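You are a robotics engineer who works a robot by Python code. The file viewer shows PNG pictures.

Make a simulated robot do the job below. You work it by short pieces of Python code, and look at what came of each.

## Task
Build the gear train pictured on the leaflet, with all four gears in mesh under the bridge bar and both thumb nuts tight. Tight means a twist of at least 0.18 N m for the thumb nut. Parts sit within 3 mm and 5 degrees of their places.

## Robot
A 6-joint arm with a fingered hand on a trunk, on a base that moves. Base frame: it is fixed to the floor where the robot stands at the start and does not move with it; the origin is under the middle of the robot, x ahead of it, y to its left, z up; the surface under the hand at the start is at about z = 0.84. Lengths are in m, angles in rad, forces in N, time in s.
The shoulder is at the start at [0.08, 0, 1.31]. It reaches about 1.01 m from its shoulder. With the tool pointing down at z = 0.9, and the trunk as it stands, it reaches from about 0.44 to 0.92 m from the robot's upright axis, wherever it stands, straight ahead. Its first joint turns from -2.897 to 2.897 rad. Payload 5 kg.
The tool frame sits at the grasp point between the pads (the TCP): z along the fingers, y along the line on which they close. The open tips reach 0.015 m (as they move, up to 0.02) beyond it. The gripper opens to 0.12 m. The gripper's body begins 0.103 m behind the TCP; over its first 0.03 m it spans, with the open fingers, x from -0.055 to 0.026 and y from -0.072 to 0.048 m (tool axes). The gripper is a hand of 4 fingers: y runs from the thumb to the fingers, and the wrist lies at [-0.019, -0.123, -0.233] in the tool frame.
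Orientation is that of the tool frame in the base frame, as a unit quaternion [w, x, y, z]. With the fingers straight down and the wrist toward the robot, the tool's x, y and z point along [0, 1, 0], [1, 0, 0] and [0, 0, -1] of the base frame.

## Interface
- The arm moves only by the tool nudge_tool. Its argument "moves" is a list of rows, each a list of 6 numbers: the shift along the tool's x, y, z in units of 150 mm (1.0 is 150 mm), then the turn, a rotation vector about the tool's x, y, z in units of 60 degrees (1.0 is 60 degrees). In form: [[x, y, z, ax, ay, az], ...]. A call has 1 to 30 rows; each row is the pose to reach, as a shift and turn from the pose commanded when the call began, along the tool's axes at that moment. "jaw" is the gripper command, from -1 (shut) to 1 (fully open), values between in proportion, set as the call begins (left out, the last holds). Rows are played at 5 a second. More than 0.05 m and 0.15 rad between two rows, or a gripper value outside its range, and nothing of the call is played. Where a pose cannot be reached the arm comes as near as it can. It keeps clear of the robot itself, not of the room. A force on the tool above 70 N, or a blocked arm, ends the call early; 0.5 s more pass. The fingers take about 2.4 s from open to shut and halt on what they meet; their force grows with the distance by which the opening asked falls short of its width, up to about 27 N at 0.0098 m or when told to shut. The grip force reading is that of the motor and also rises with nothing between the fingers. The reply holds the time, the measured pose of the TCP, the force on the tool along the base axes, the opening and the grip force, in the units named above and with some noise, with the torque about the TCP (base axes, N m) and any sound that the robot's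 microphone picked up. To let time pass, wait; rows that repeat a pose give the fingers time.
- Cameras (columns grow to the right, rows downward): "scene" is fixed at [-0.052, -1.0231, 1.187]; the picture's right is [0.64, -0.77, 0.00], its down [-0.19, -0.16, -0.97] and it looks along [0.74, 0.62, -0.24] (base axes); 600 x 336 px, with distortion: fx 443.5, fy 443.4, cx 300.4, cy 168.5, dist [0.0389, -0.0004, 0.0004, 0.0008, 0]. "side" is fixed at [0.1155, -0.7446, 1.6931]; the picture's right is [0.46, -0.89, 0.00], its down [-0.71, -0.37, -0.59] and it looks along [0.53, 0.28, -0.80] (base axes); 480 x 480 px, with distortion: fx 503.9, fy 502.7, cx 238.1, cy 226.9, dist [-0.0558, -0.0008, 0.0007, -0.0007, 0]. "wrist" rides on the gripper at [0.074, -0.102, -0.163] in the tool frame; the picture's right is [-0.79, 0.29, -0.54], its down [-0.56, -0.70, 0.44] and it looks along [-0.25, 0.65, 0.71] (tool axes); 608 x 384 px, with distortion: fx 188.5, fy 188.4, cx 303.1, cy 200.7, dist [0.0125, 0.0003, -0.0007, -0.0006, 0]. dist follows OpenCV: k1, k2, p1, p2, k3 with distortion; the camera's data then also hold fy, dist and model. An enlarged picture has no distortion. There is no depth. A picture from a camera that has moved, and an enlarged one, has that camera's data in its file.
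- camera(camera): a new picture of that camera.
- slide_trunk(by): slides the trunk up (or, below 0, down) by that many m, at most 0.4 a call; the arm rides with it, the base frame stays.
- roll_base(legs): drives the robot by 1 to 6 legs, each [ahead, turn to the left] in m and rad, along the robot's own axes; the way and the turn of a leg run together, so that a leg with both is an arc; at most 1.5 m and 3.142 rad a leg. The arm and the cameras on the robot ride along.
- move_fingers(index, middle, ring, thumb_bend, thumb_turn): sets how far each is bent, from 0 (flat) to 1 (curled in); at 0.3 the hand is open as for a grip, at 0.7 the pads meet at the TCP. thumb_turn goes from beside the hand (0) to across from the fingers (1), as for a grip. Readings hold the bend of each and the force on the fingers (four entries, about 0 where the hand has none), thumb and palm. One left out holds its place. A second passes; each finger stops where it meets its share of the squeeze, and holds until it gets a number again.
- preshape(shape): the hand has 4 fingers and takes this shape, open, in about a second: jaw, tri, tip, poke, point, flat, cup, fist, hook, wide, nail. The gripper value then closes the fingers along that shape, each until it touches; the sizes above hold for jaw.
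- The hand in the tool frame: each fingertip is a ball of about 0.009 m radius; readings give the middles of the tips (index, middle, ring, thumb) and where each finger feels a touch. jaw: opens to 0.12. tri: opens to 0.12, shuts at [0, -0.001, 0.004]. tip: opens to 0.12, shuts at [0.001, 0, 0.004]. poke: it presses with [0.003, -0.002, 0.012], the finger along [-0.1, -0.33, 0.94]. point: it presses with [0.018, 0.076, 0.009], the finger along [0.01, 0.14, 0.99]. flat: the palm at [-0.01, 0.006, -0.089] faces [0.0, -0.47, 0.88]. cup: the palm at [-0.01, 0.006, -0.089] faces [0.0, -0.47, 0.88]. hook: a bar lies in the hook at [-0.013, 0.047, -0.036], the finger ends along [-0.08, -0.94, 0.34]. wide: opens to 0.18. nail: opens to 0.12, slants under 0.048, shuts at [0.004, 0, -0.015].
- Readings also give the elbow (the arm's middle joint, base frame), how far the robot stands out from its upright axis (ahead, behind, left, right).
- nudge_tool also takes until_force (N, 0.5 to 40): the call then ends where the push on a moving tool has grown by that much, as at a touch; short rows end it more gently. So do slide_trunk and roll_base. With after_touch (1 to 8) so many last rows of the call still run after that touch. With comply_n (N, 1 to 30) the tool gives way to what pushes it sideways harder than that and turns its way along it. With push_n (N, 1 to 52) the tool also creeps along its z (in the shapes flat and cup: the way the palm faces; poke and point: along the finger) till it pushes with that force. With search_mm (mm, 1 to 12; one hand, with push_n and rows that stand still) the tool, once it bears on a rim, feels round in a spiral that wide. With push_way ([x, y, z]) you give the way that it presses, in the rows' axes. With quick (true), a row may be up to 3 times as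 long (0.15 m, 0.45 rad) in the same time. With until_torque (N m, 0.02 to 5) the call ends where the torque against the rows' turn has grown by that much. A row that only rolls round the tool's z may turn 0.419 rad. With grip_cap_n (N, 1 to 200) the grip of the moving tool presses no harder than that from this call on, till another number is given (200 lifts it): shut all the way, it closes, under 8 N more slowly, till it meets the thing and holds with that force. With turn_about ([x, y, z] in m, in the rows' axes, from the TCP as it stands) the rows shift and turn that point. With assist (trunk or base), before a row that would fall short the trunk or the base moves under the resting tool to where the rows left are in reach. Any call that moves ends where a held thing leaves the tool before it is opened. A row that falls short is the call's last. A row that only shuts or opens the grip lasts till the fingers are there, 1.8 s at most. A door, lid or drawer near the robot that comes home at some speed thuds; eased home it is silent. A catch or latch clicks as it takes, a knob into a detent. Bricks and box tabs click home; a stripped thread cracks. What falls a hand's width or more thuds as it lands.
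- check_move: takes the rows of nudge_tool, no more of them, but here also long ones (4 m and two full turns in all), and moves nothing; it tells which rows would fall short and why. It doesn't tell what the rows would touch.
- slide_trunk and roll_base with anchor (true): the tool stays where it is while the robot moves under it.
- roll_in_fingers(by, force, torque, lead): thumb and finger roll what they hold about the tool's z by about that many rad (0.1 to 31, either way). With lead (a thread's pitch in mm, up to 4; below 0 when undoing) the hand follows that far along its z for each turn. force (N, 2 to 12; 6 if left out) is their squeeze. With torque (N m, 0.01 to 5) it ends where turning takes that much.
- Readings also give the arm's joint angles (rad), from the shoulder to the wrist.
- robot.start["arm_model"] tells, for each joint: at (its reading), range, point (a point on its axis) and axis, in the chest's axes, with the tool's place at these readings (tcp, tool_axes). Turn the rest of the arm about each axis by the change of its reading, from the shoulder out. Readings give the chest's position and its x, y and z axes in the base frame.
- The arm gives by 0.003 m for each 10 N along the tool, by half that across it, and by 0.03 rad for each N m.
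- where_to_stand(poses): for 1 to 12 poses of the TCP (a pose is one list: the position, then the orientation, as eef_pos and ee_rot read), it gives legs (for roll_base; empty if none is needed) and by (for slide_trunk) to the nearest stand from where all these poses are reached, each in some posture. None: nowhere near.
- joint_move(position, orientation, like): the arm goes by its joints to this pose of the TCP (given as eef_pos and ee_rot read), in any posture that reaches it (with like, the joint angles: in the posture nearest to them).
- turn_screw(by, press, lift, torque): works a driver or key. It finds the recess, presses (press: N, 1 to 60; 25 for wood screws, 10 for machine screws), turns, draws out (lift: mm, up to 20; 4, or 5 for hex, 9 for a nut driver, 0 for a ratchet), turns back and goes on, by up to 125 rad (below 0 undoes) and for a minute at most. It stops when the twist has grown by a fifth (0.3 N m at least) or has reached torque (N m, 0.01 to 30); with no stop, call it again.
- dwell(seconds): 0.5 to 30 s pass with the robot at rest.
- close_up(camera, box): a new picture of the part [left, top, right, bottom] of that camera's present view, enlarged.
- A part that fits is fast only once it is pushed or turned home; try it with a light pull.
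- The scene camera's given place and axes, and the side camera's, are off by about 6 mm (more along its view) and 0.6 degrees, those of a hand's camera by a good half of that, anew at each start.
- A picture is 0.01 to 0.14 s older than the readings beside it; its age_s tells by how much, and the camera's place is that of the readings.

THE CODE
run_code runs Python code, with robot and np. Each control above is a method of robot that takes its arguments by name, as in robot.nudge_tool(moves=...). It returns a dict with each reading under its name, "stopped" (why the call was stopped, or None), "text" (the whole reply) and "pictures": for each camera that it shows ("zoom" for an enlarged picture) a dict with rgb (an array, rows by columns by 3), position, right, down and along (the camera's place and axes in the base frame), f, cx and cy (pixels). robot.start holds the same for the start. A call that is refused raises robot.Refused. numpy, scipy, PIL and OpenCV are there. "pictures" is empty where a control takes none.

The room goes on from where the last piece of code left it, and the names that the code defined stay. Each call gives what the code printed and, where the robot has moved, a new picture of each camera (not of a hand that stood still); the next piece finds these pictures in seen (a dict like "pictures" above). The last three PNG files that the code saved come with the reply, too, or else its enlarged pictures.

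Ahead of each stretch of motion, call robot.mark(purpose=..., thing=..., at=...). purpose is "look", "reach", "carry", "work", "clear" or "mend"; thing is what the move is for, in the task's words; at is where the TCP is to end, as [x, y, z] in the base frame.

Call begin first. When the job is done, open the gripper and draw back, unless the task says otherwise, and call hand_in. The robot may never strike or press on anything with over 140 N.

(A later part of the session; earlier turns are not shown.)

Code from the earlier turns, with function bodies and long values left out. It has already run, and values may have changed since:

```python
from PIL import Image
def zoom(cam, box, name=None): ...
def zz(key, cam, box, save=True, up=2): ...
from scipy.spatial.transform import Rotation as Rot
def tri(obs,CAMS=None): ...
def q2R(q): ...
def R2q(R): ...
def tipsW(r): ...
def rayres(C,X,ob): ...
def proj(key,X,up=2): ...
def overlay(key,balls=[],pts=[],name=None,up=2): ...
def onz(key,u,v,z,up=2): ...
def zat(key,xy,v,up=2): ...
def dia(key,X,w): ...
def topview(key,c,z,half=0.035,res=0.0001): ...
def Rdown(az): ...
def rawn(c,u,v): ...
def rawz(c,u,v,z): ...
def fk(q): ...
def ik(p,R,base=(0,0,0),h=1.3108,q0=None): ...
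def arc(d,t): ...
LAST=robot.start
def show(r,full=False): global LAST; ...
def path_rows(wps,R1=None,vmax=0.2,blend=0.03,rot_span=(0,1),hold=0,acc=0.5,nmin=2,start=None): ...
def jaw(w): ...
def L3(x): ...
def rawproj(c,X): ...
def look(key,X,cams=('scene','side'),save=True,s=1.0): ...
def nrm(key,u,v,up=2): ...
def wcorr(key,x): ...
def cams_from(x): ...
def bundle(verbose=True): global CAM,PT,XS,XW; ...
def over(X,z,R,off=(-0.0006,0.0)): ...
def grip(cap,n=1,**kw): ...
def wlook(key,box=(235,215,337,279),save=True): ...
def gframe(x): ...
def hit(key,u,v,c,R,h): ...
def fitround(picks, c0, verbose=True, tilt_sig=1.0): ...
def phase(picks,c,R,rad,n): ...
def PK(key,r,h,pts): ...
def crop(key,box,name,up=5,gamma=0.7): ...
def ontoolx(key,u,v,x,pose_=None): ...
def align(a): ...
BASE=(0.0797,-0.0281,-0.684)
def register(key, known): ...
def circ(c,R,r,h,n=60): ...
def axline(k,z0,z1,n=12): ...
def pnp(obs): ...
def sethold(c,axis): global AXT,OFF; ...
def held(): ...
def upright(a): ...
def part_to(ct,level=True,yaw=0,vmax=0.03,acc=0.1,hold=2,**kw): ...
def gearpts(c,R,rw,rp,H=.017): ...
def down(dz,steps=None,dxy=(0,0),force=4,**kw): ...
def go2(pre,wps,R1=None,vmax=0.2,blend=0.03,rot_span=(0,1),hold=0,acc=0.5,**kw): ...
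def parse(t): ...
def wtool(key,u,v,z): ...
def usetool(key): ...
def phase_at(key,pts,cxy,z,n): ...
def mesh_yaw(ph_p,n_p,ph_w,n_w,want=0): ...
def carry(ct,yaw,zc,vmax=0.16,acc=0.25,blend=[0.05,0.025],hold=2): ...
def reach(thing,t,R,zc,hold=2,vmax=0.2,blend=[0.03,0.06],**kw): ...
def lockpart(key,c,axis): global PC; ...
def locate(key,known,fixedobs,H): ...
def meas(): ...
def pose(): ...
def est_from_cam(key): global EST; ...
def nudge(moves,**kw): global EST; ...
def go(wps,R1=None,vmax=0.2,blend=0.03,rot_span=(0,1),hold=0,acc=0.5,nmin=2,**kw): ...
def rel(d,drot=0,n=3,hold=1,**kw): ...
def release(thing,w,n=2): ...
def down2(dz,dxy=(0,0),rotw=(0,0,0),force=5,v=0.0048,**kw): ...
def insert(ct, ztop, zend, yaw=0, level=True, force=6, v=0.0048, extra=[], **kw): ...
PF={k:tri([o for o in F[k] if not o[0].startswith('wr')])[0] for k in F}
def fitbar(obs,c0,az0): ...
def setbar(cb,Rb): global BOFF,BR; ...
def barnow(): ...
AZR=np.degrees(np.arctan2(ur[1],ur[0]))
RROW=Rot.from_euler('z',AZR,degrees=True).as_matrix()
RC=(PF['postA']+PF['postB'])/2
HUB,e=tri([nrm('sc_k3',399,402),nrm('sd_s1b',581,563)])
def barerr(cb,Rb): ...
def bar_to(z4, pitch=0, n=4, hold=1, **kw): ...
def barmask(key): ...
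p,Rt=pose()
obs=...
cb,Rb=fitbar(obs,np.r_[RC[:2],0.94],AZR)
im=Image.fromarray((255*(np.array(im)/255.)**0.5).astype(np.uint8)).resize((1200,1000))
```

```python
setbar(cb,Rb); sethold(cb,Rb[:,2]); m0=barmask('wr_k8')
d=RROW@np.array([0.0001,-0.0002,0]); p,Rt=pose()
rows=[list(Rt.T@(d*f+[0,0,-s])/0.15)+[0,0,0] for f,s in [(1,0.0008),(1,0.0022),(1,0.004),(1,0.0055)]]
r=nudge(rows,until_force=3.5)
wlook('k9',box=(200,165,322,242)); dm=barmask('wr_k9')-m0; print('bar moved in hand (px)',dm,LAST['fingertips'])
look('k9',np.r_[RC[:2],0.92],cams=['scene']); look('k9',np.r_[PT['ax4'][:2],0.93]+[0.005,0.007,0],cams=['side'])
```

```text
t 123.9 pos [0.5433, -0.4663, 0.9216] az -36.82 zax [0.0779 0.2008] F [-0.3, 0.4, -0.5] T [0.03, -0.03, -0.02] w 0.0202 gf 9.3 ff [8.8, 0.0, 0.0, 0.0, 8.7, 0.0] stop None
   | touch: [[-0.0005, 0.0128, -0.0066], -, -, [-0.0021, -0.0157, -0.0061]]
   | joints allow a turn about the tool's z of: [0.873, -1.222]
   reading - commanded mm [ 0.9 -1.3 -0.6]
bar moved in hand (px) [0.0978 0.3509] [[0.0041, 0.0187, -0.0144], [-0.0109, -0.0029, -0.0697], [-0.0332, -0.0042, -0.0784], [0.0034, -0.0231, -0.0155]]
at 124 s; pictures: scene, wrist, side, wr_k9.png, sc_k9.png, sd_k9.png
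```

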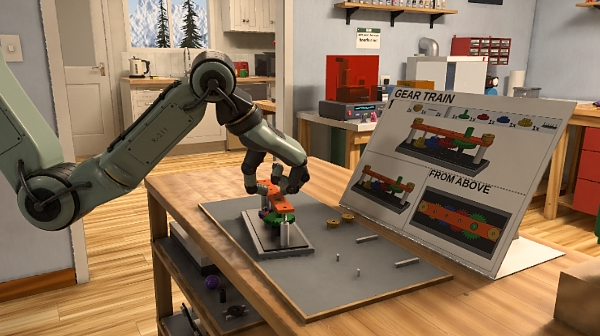

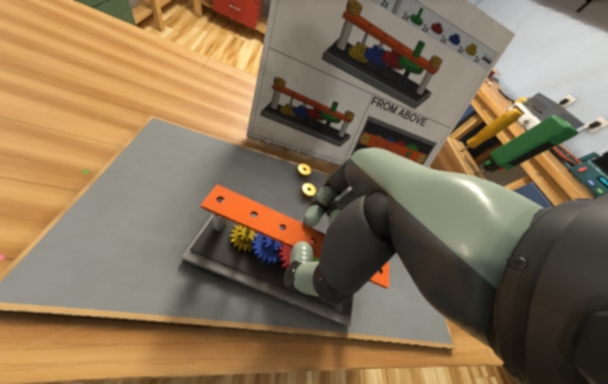

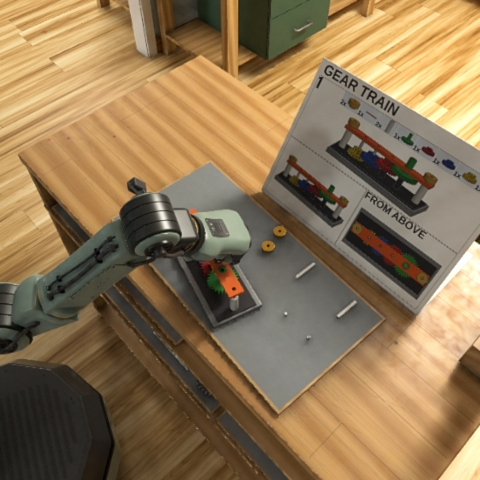

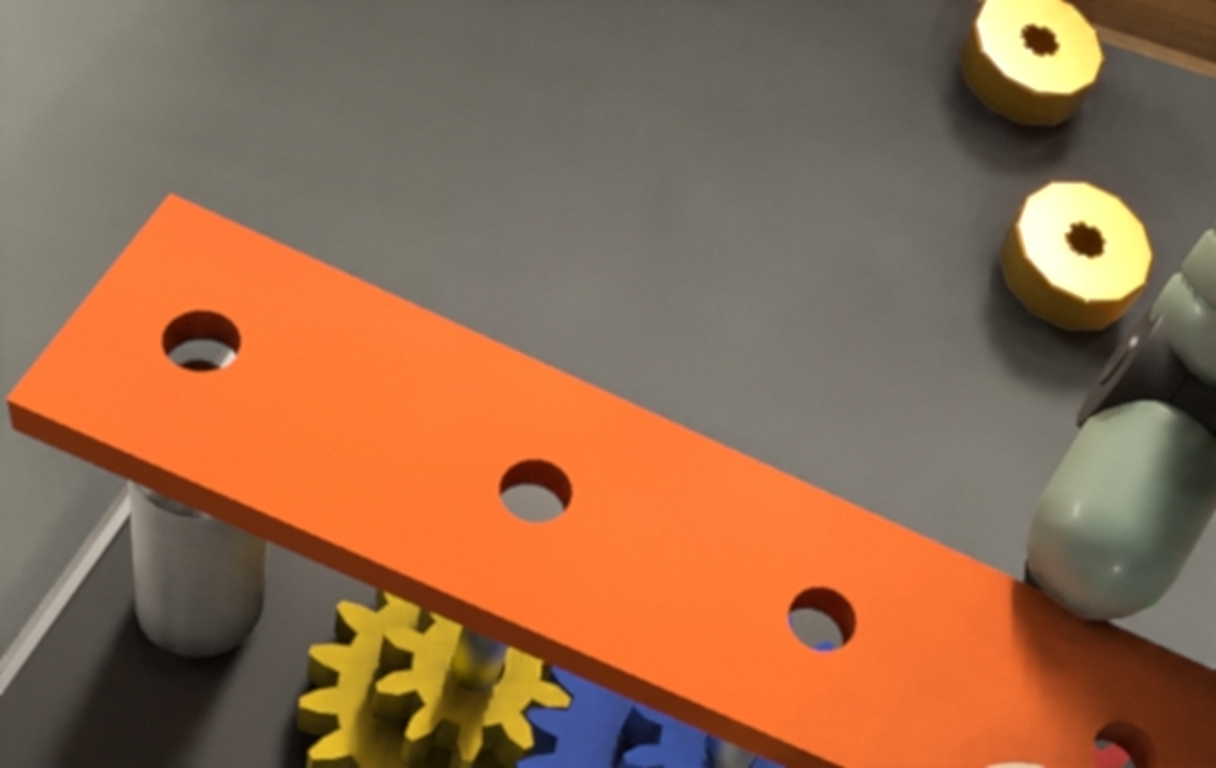

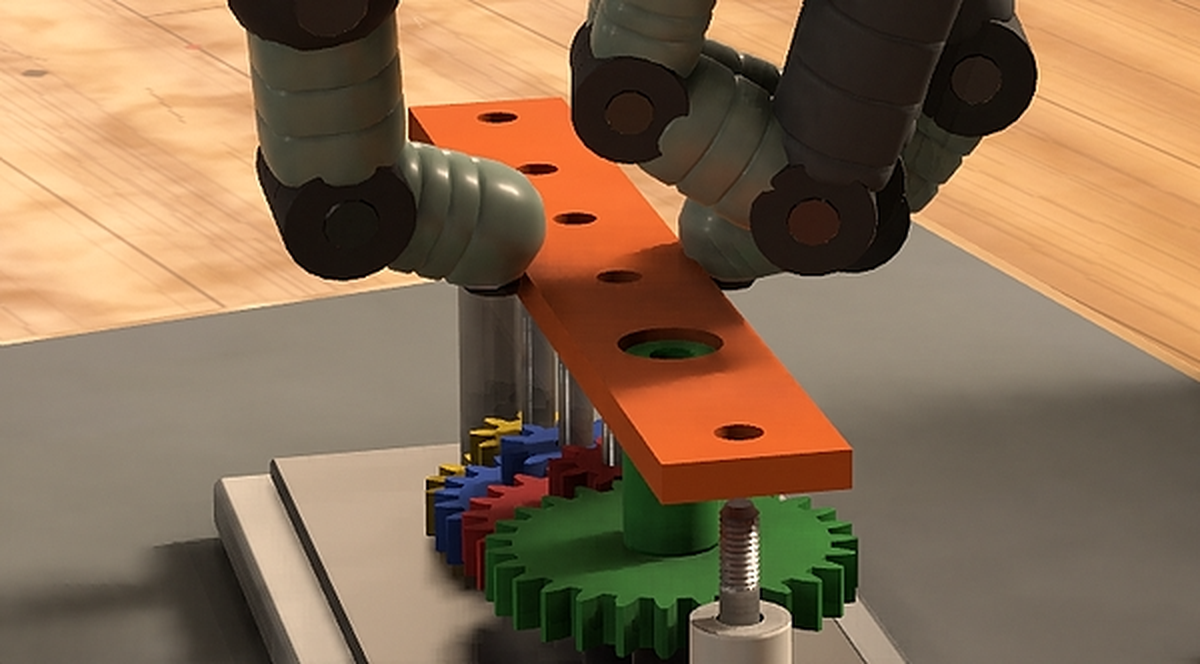

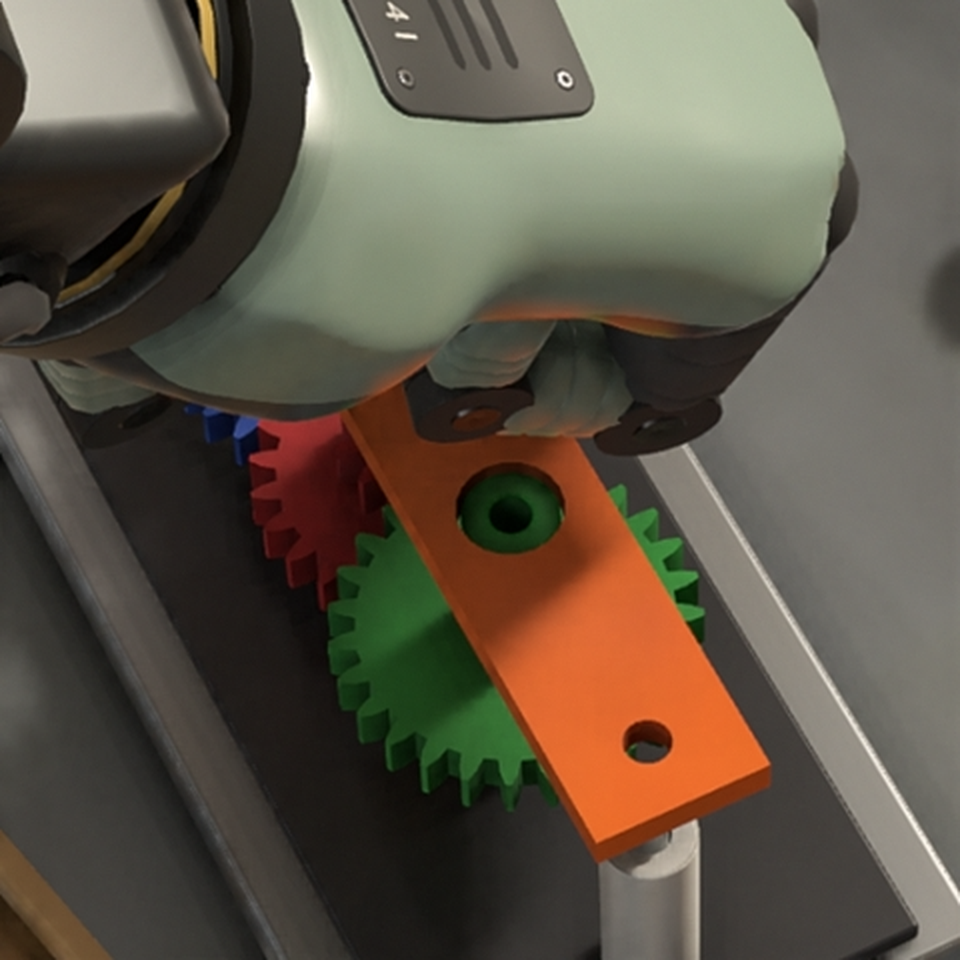

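```python
p,Rt=pose()
steps=[0.001,0.0025,0.0045,0.007,0.010,0.013,0.0155,0.018,0.020,0.0213,0.022]
d=RROW@np.array([0.0002,0,0])
r=nudge([list(Rt.T@(d+[0,0,-s])/0.15)+[0,0,0] for s in steps],until_force=5)
print(LAST['fingertips'])
look('k10',np.r_[RC[:2],0.91],cams=['scene']); wlook('k10',box=(200,165,322,242)); look('k10',np.r_[PT['ax4'][:2],0.92]+[0.005,0.007,0],cams=['side'])
```

```text
t 127.1 pos [0.5427, -0.4625, 0.9008] az -36.82 zax [0.0779 0.2008] F [-0.8, 0.3, 0.6] T [-0.06, 0.01, -0.03] w 0.0202 gf 9.0 ff [9.6, 0.0, 0.0, 0.0, 9.6, 0.0] stop stopped in row 11: the force on the tool changed by as much as was asked; the commanded pose now lies on the row's line, as far along as the tool got
   | touch: [[-0.0015, 0.0122, -0.0068], -, -, [-0.002, -0.0153, -0.0059]]
   | joints allow a turn about the tool's z of: [1.047, -1.222]
   | stopped in row 11: the force on the tool changed by as much as was asked; the commanded pose now lies on the row's line, as far along as the tool got
   reading - commanded mm [-0.1  2.6  0.9]
[[0.0041, 0.0187, -0.0144], [-0.0109, -0.0029, -0.0697], [-0.0332, -0.0042, -0.0784], [0.0034, -0.0231, -0.0155]]
at 127 s; pictures: scene, wrist, side, sc_k10.png, wr_k10.png, sd_k10.png
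```

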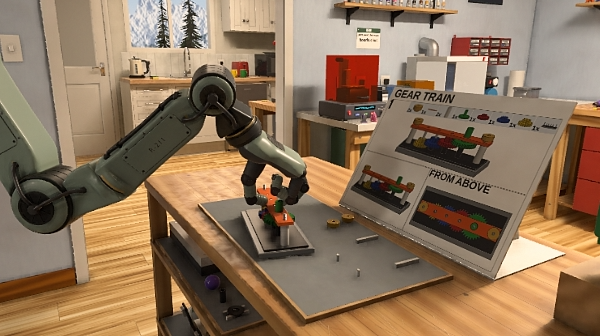

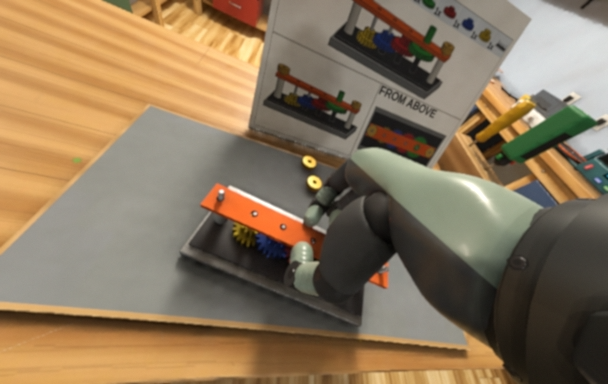

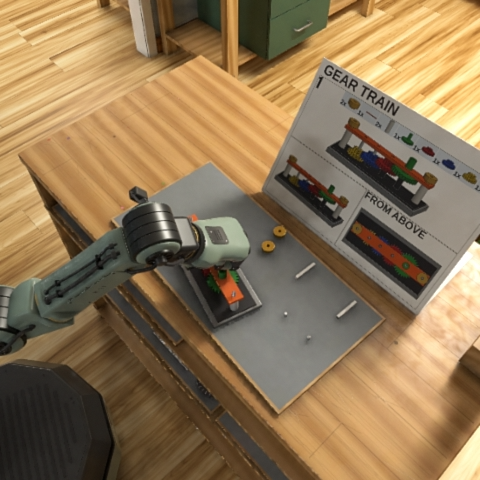

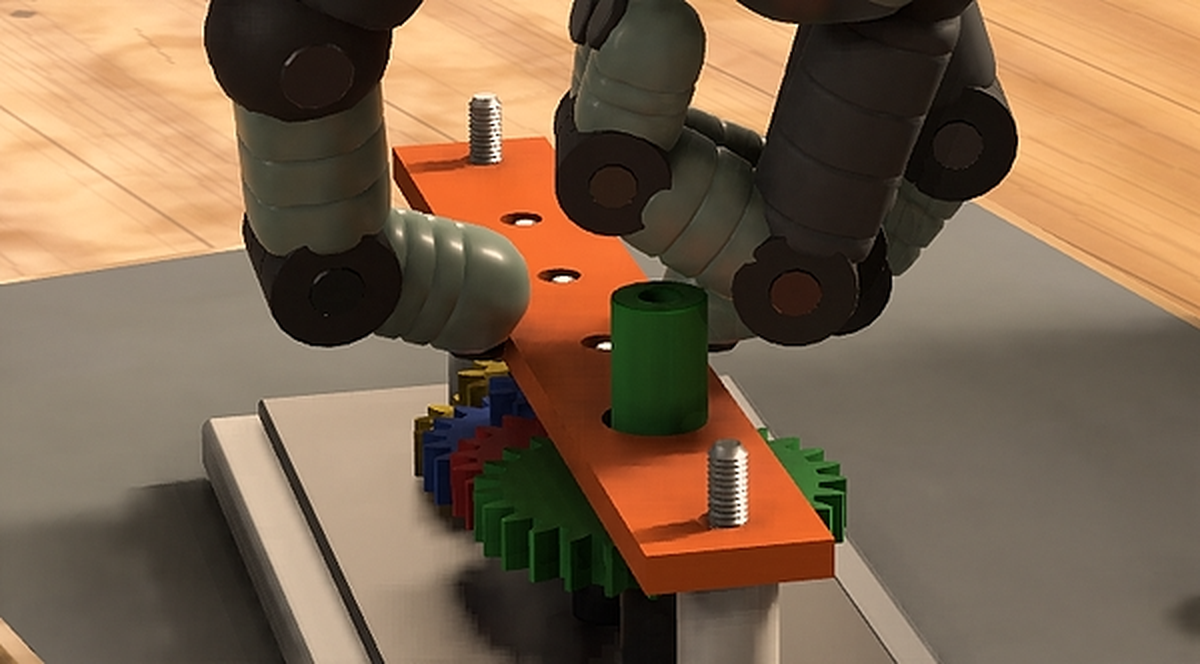

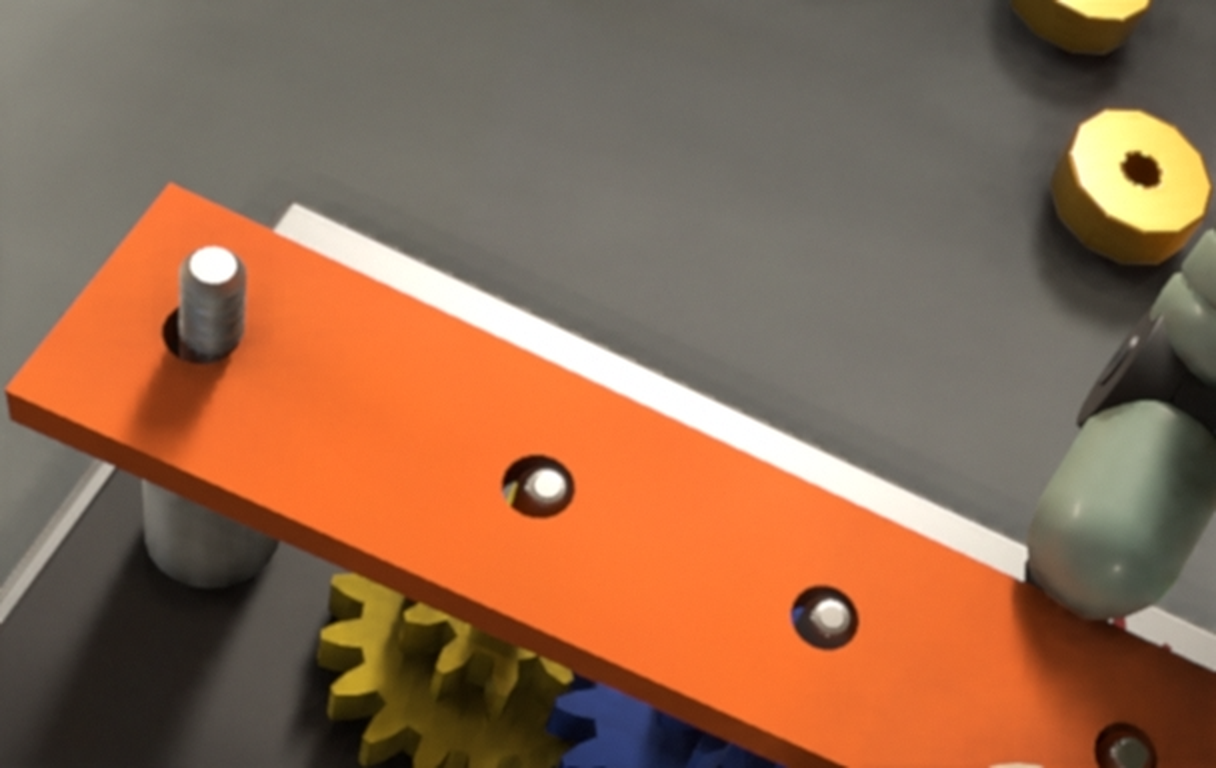

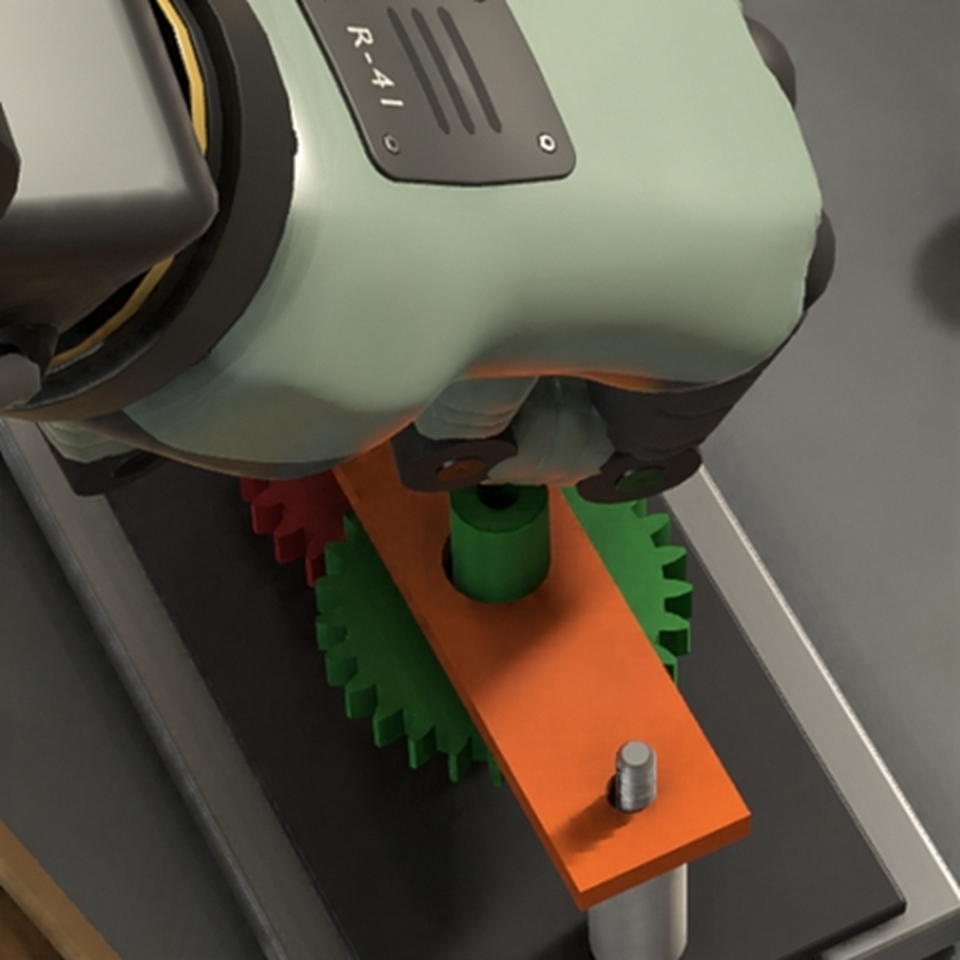

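```python
p,Rt=pose(); robot.mark(purpose='clear',thing='bridge bar',at=L3(p+[0,0,0.004]))
piv=p+Rt@np.array([0,0,-0.007]); axw=RROW@np.array([0,1.,0]); rows=[]
for f,dz in [(0.35,0.0),(0.75,0.0),(1,0.001)]:
    rv=axw*np.radians(7)*f; pn=piv+Rot.from_rotvec(rv).as_matrix()@(p-piv)+[0,0,dz]
    rows.append(list(Rt.T@(pn-p)/0.15)+list(Rt.T@rv/(np.pi/3)))
print('z axis after',Rot.from_rotvec(axw*np.radians(7)).as_matrix()@Rt[:,2])
nudge(rows,jaw=jaw(0.037))
R=Rdown(-53); t=over(PF['nut1'],0.8472,R,(0.0047,-0.0005)); print(ik(t,R,BASE)[:2])
reach('thumb nut',t,R,0.95,blend=[0.02,0.045])
p,Rt=pose(); e=Rt.T@(PF['nut1']-p); print(LAST['fingertips'],e)
look('n1',PF['nut1'],cams=['scene']); wlook('n1',box=(245,195,347,259)); look('n1b',np.r_[RC[:2],0.9],cams=['scene'])
```

```text
z axis after [ 0.009   0.1019 -0.9948]
t 128.1 pos [0.5418, -0.4653, 0.9015] az -37.34 zax [0.0122 0.1062] F [-0.8, -0.4, 0.6] T [0.0, -0.01, -0.02] w 0.0326 gf 0.1 ff [0.0, 0.0, 0.0, 0.0, 0.0, 0.0] stop None
   | joints allow a turn about the tool's z of: [1.222, -1.222]
   reading - commanded mm [-0.5 -0.3 -0.2]
(array([ 0.0529,  0.4971,  0.    ,  1.5102, -0.1149, -1.3715,  0.1738]), np.float64(5.134501560646817e-10))
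t 130.8 pos [0.6417, -0.5371, 0.848] az -52.70 zax [-0.0006 -0.0044] F [-0.6, -0.3, -1.4] T [0.01, 0.0, 0.0] w 0.0369 gf 0.0 ff [0.1, 0.0, 0.1, 0.0, 0.0, 0.0] stop None
   | mean force: [-0.12, -0.14, 0.03]
   | joints allow a turn about the tool's z of: [1.745, -1.745]
   reading - commanded mm [ 1.3 -0.8  0.8]
[[0.0032, 0.0285, -0.0137], [-0.0118, -0.0037, -0.0561], [-0.0333, -0.0087, -0.0659], [0.0031, -0.0286, -0.0177]] [ 0.0046 -0.0008 -0.0149]
at 131 s; pictures: scene, wrist, side, sc_n1.png, wr_n1.png, sc_n1b.png
```

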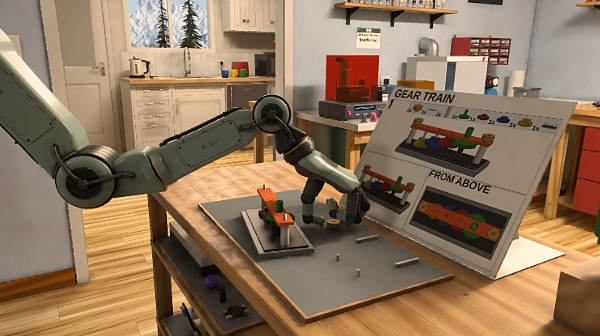

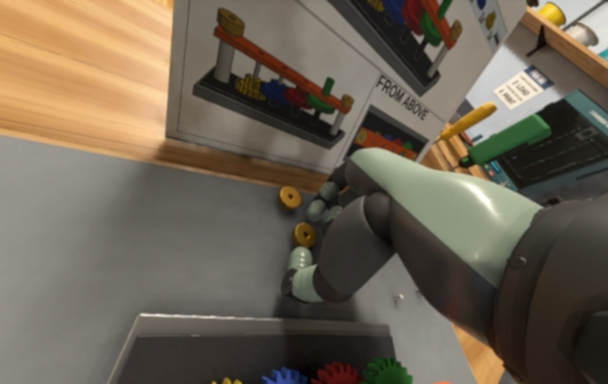

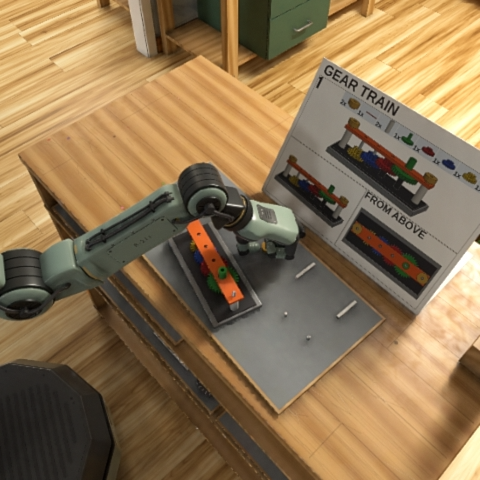

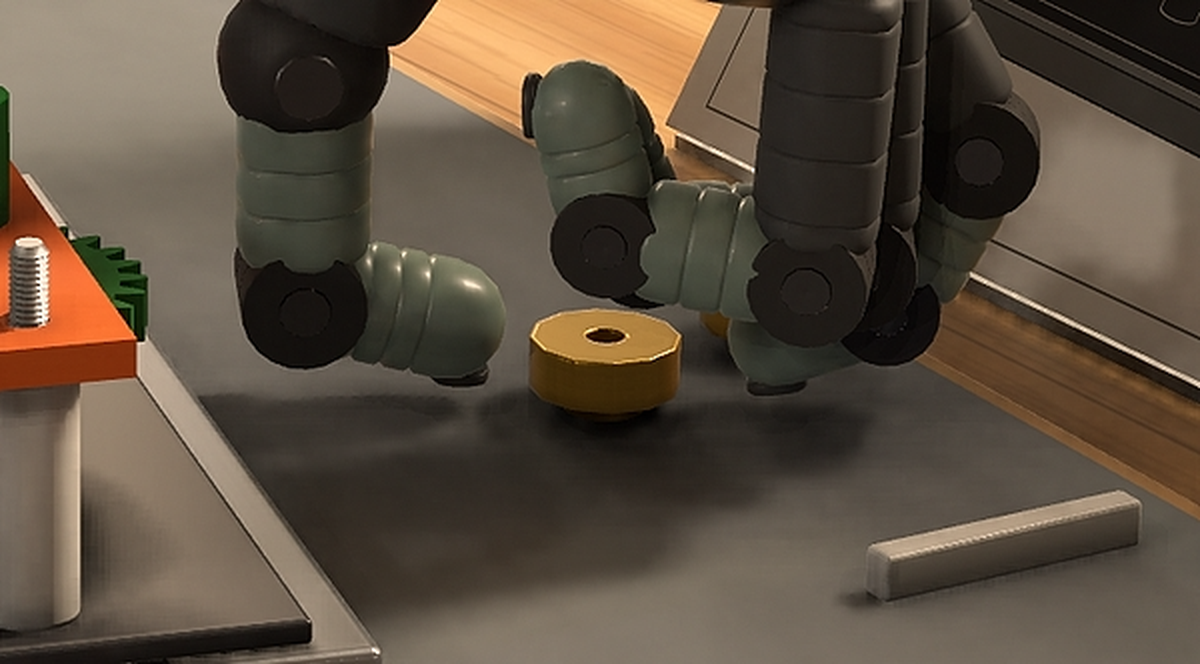

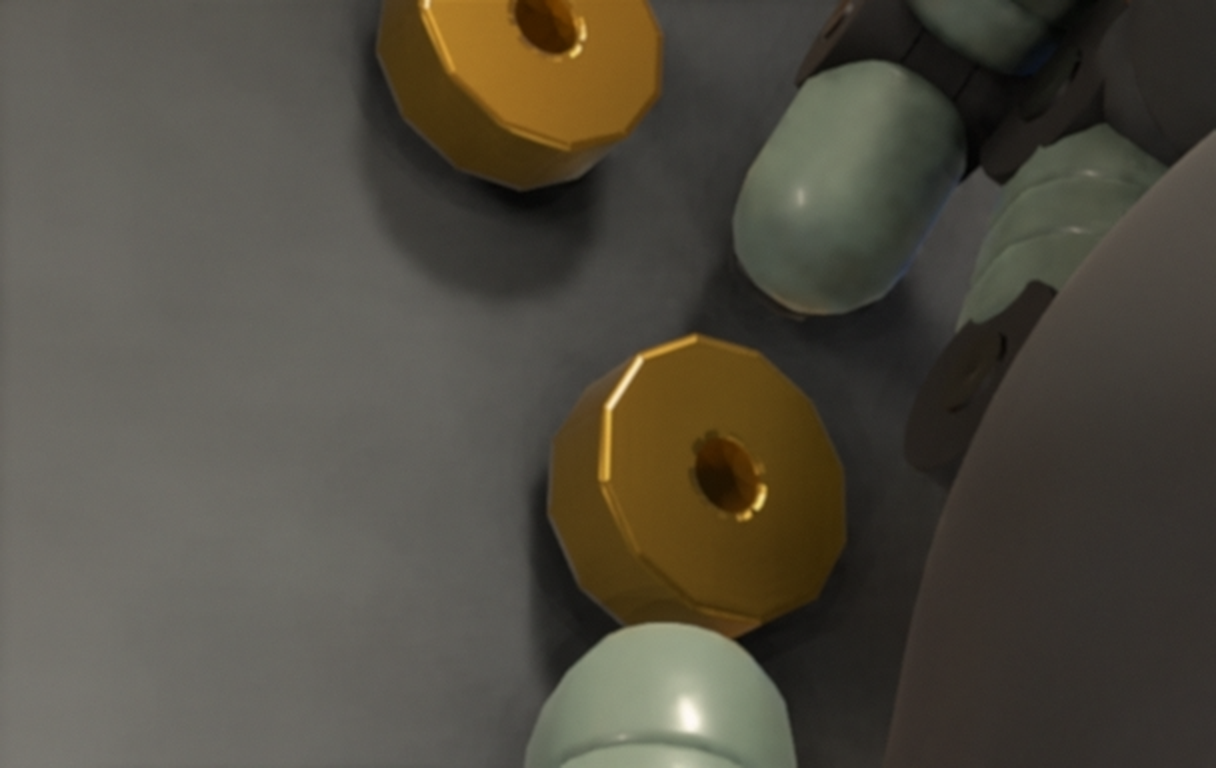

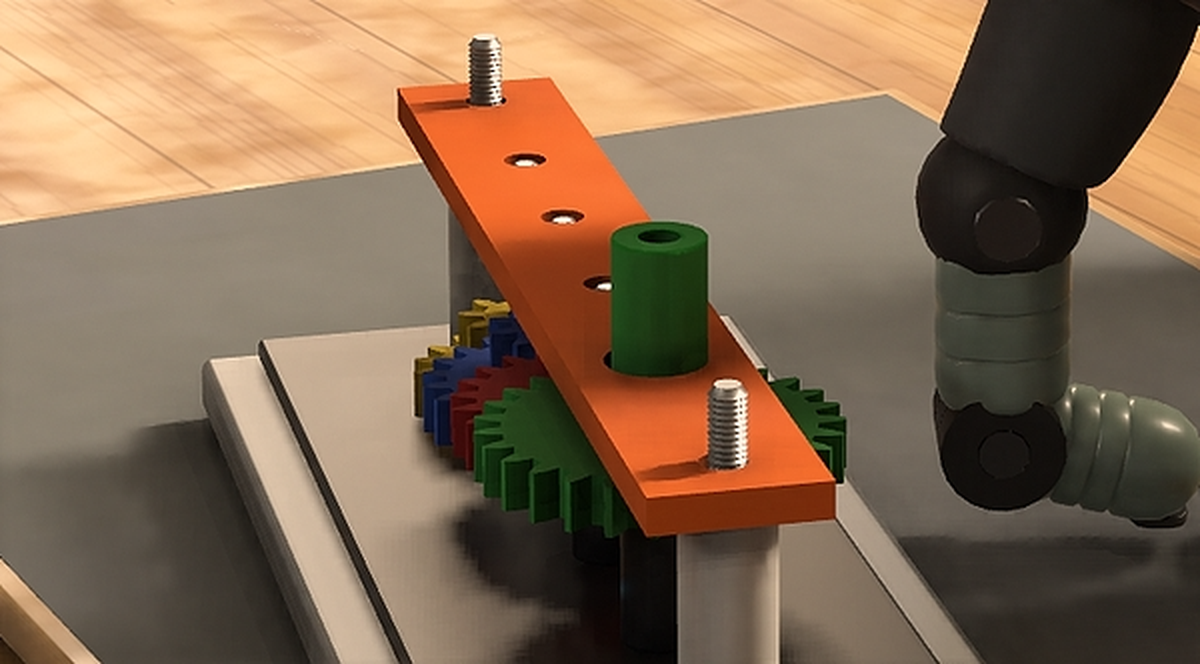

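```python
print(wtool('wr_n1',729,476,-0.0149))
print(pose()); print(meas())
print(LAST['text'])
```

```text
[ 0.0033 -0.0021 -0.0149]
(array([ 0.6407, -0.5365,  0.8475]), array([[ 0.7974,  0.6035, -0.0002],
       [ 0.6035, -0.7974, -0.0018],
       [-0.0013,  0.0013, -1.    ]]))
(array([ 0.6417, -0.5371,  0.848 ]), array([[ 0.7954,  0.6061, -0.0006],
       [ 0.606 , -0.7954, -0.0044],
       [-0.0032,  0.0031, -1.    ]]))
time: 130.8
eef_pos: [0.6417, -0.5371, 0.848]
ee_rot: [0.002, 0.948, 0.32, -0.001]
force: [-0.6, -0.3, -1.4]
mean force: [-0.12, -0.14, 0.03]
torque: [0.01, 0.0, 0.0]
grip_width: 0.0369
grip_force: 0.0
shape: nail
bend: [0.69, 0.93, 0.95, 0.48, 1.0]
finger forces: [0.1, 0.0, 0.1, 0.0, 0.0, 0.0]
fingertips: [[0.0032, 0.0285, -0.0137], [-0.0118, -0.0037, -0.0561], [-0.0333, -0.0087, -0.0659], [0.0031, -0.0286, -0.0177]]
joint angles: [0.051, 0.501, 0.0, 1.508, -0.117, -1.37, 0.171]
elbow: [0.3111, -0.232, 0.969]
joints allow a turn about the tool's z of: [1.745, -1.745]
trunk travel left (down, up): [-0.589, 0.251]
robot x, y, heading: [0.0785, -0.0255, -0.68]
stands out: [0.836, 0.296, 0.338, 0.338]
chest position: [0.0794, -0.0281, 1.3109]
chest axes: [[0.7749, -0.6321, -0.0001], [0.6321, 0.7749, 0.0001], [0.0, -0.0001, 1.0]]
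at 131 s; pictures: none, as the robot has not moved
```

```python
robot.mark(purpose='reach',thing='thumb nut',at=[0.640,-0.5356,0.8437])
r=rel([0,-0.0011,0.0040],n=3,hold=1,until_force=2.5)
print(pose())
r=nudge([[0.]*6]*5,jaw=-1,grip_cap_n=9)
print(r['text'])
wlook('n2',(245,195,347,259))
look('n2',np.array([0.6439,-0.5331,0.86]))
```

```text
t 131.8 pos [0.6401, -0.5374, 0.8452] az -52.69 zax [ 0.     -0.0063] F [-0.1, 0.8, -0.3] T [0.03, 0.0, 0.0] w 0.0369 gf 0.1 ff [0.0, 0.0, 0.0, 0.1, 0.0, 0.0] stop None
   | joints allow a turn about the tool's z of: [1.745, -1.745]
   reading - commanded mm [ 0.  -1.8  1.7]
(array([ 0.6401, -0.5361,  0.8442]), array([[ 0.7966,  0.6045, -0.0001],
       [ 0.6045, -0.7966, -0.0036],
       [-0.0023,  0.0028, -1.    ]]))
t 134.0 pos [0.6401, -0.5372, 0.8449] az -52.70 zax [-0.0006 -0.0044] F [-0.4, 0.3, 0.1] T [0.02, 0.01, 0.0] w 0.0189 gf 8.7 ff [8.5, 0.0, 0.0, 0.0, 8.9, 0.0] stop None
   | mean force: [-0.17, 0.09, 0.3]
   | touch: [[0.0059, 0.0119, -0.0142], -, -, [0.0032, -0.0138, -0.0172]]
   | joints allow a turn about the tool's z of: [1.745, -1.745]
   reading - commanded mm [ 0.  -1.1  0.7]
time: 134.0
eef_pos: [0.6401, -0.5372, 0.8449]
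ee_rot: [0.002, 0.948, 0.32, -0.001]
force: [-0.4, 0.3, 0.1]
mean force: [-0.17, 0.09, 0.3]
torque: [0.02, 0.01, 0.0]
grip_width: 0.0189
grip_force: 8.7
shape: nail
bend: [0.73, 1.0, 1.0, 0.48, 1.0]
finger forces: [8.5, 0.0, 0.0, 0.0, 8.9, 0.0]
fingertips: [[0.0043, 0.0179, -0.0135], [-0.0119, -0.0042, -0.0675], [-0.0326, -0.006, -0.0763], [0.0026, -0.0206, -0.0168]]
touch: [[0.0059, 0.0119, -0.0142], -, -, [0.0032, -0.0138, -0.0172]]
joint angles: [0.051, 0.492, 0.0, 1.511, -0.117, -1.365, 0.171]
elbow: [0.3088, -0.2315, 0.9683]
joints allow a turn about the tool's z of: [1.745, -1.745]
trunk travel left (down, up): [-0.589, 0.251]
robot x, y, heading: [0.0785, -0.0255, -0.68]
stands out: [0.826, 0.296, 0.338, 0.338]
chest position: [0.0794, -0.028, 1.3109]
chest axes: [[0.7749, -0.6321, -0.0001], [0.6321, 0.7749, 0.0], [0.0001, -0.0001, 1.0]]
at 134 s; pictures: scene, wrist, side, wr_n2.png, sc_n2.png, sd_n2.png
```

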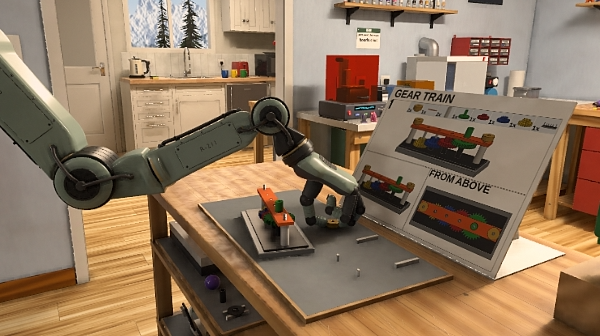

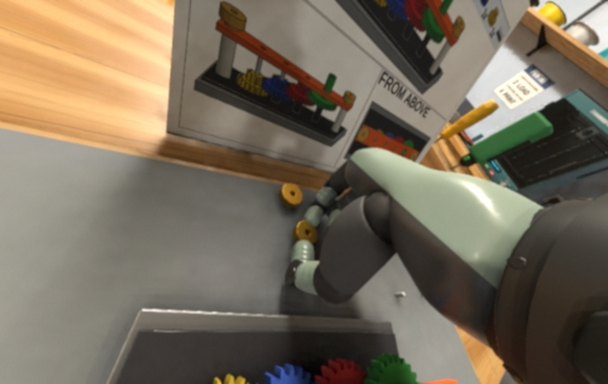

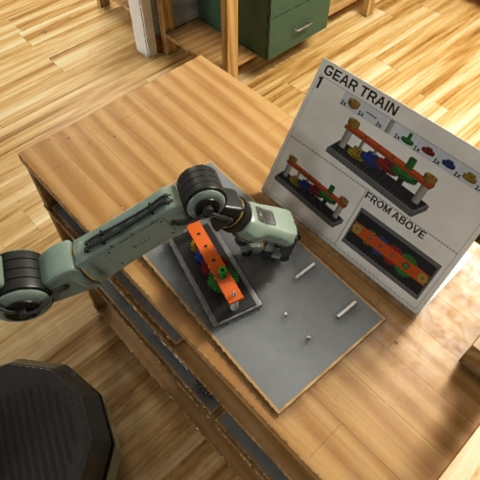

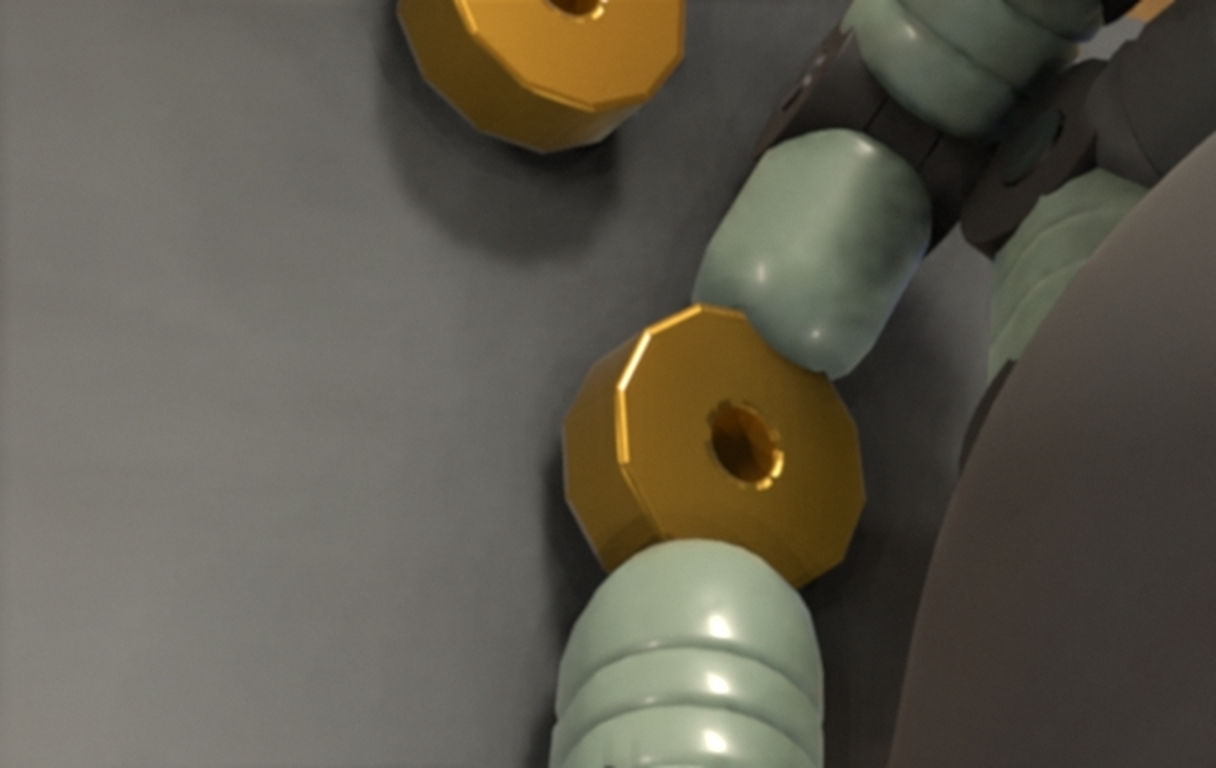

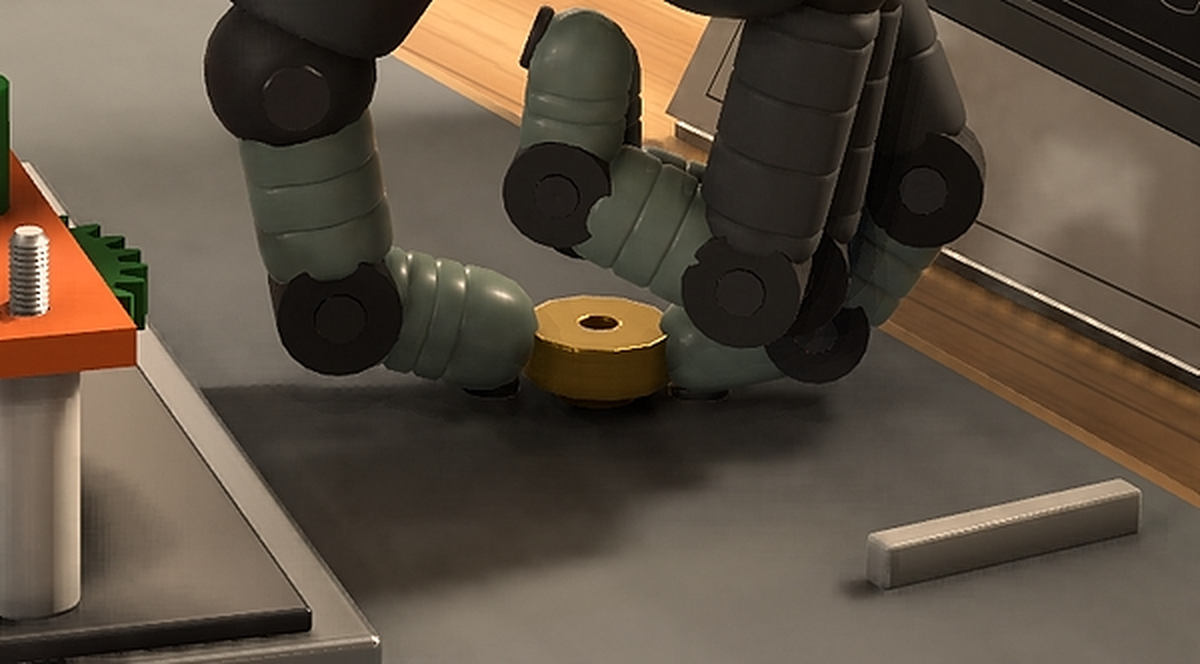

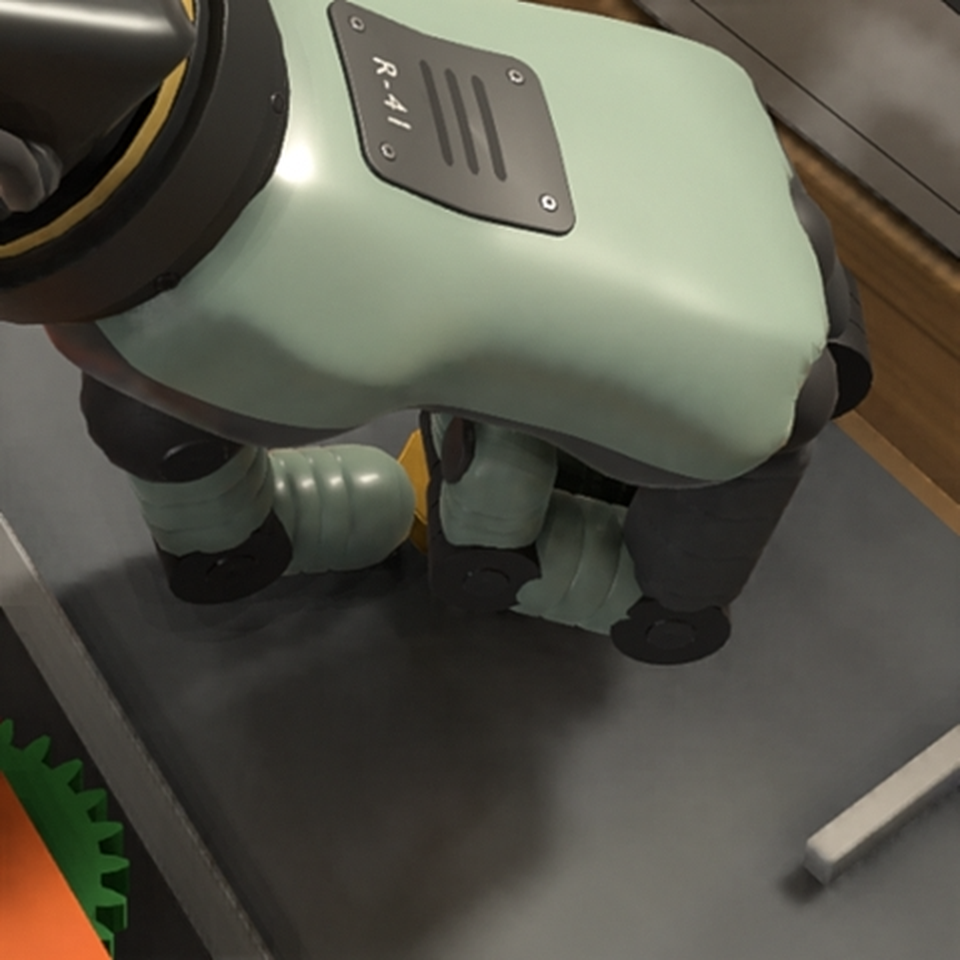

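```python
crop('sc_n2',(500,270,700,430),'c1.png',up=6,gamma=0.7)
crop('wr_n2',(540,280,890,620),'c2.png',up=3,gamma=0.7)
print(wtool('wr_n2',745,446,-0.018))
```

```text
[ 0.0042 -0.0007 -0.018 ]
at 134 s; pictures: c1.png, c2.png
```

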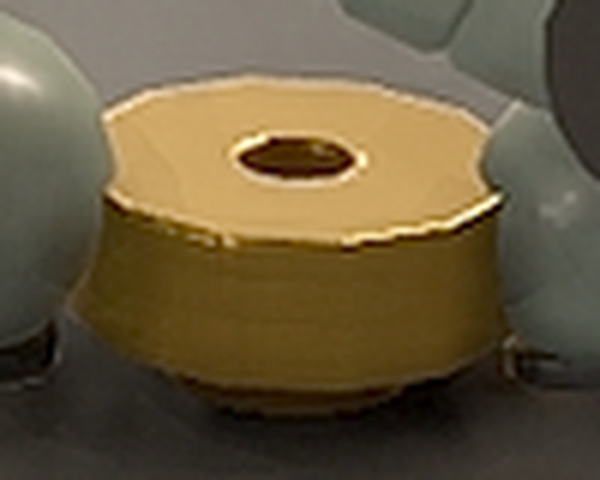

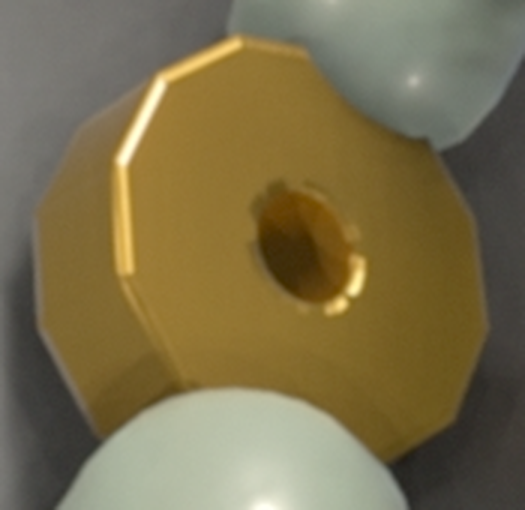

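```python
usetool('wr_n2')
RN=0.0128
pk=PK('wr_n2',RN-0.0003,0.0127,[(700,308),(648,333),(621,389),(623,461),(855,428),(865,497),(845,559),(801,588)])+PK('wr_n2',RN,0.0035,[(595,367),(563,425),(567,497)])+PK('wr_n2',0,0.013,[(745,445)])
pk+=PK('sc_n2',0,0.013,[(599.3,322.3)])+PK('sc_n2',RN-0.0005,0.0127,[(583,295.7),(600,352),(643,346),(550,342)])+PK('sc_n2',RN-0.0003,0.003,[(593,400),(550,391.7),(647,396)])
c,R=fitround(pk,np.array([0.643,-0.533,0.85]))
def nutlines(key,c,R,ph=0,name=None,rv=0.0128):
    pts=[]
    for h,rr in [(0.013,rv-0.0005),(0.0033,rv)]:
        for a in np.radians(np.arange(0,360,6)): pts.append(c+R@np.array([rr*np.cos(a),rr*np.sin(a),h]))
    pts.append(c+R@np.array([0,0,0.013]))
    overlay(key,pts=pts,name=name or key+'_o.png')
nutlines('wr_n2',c,R); nutlines('sc_n2',c,R)
```

```text
bottom centre [ 0.6429 -0.5328  0.8501] axis [-0.0066  0.0075  1.    ] tilt deg 0.57 rms 0.27
 in tool [ 0.0044 -0.0011 -0.0057] [-0.0034 -0.007  -1.    ]
at 134 s; pictures: wr_n2_o.png, sc_n2_o.png
```

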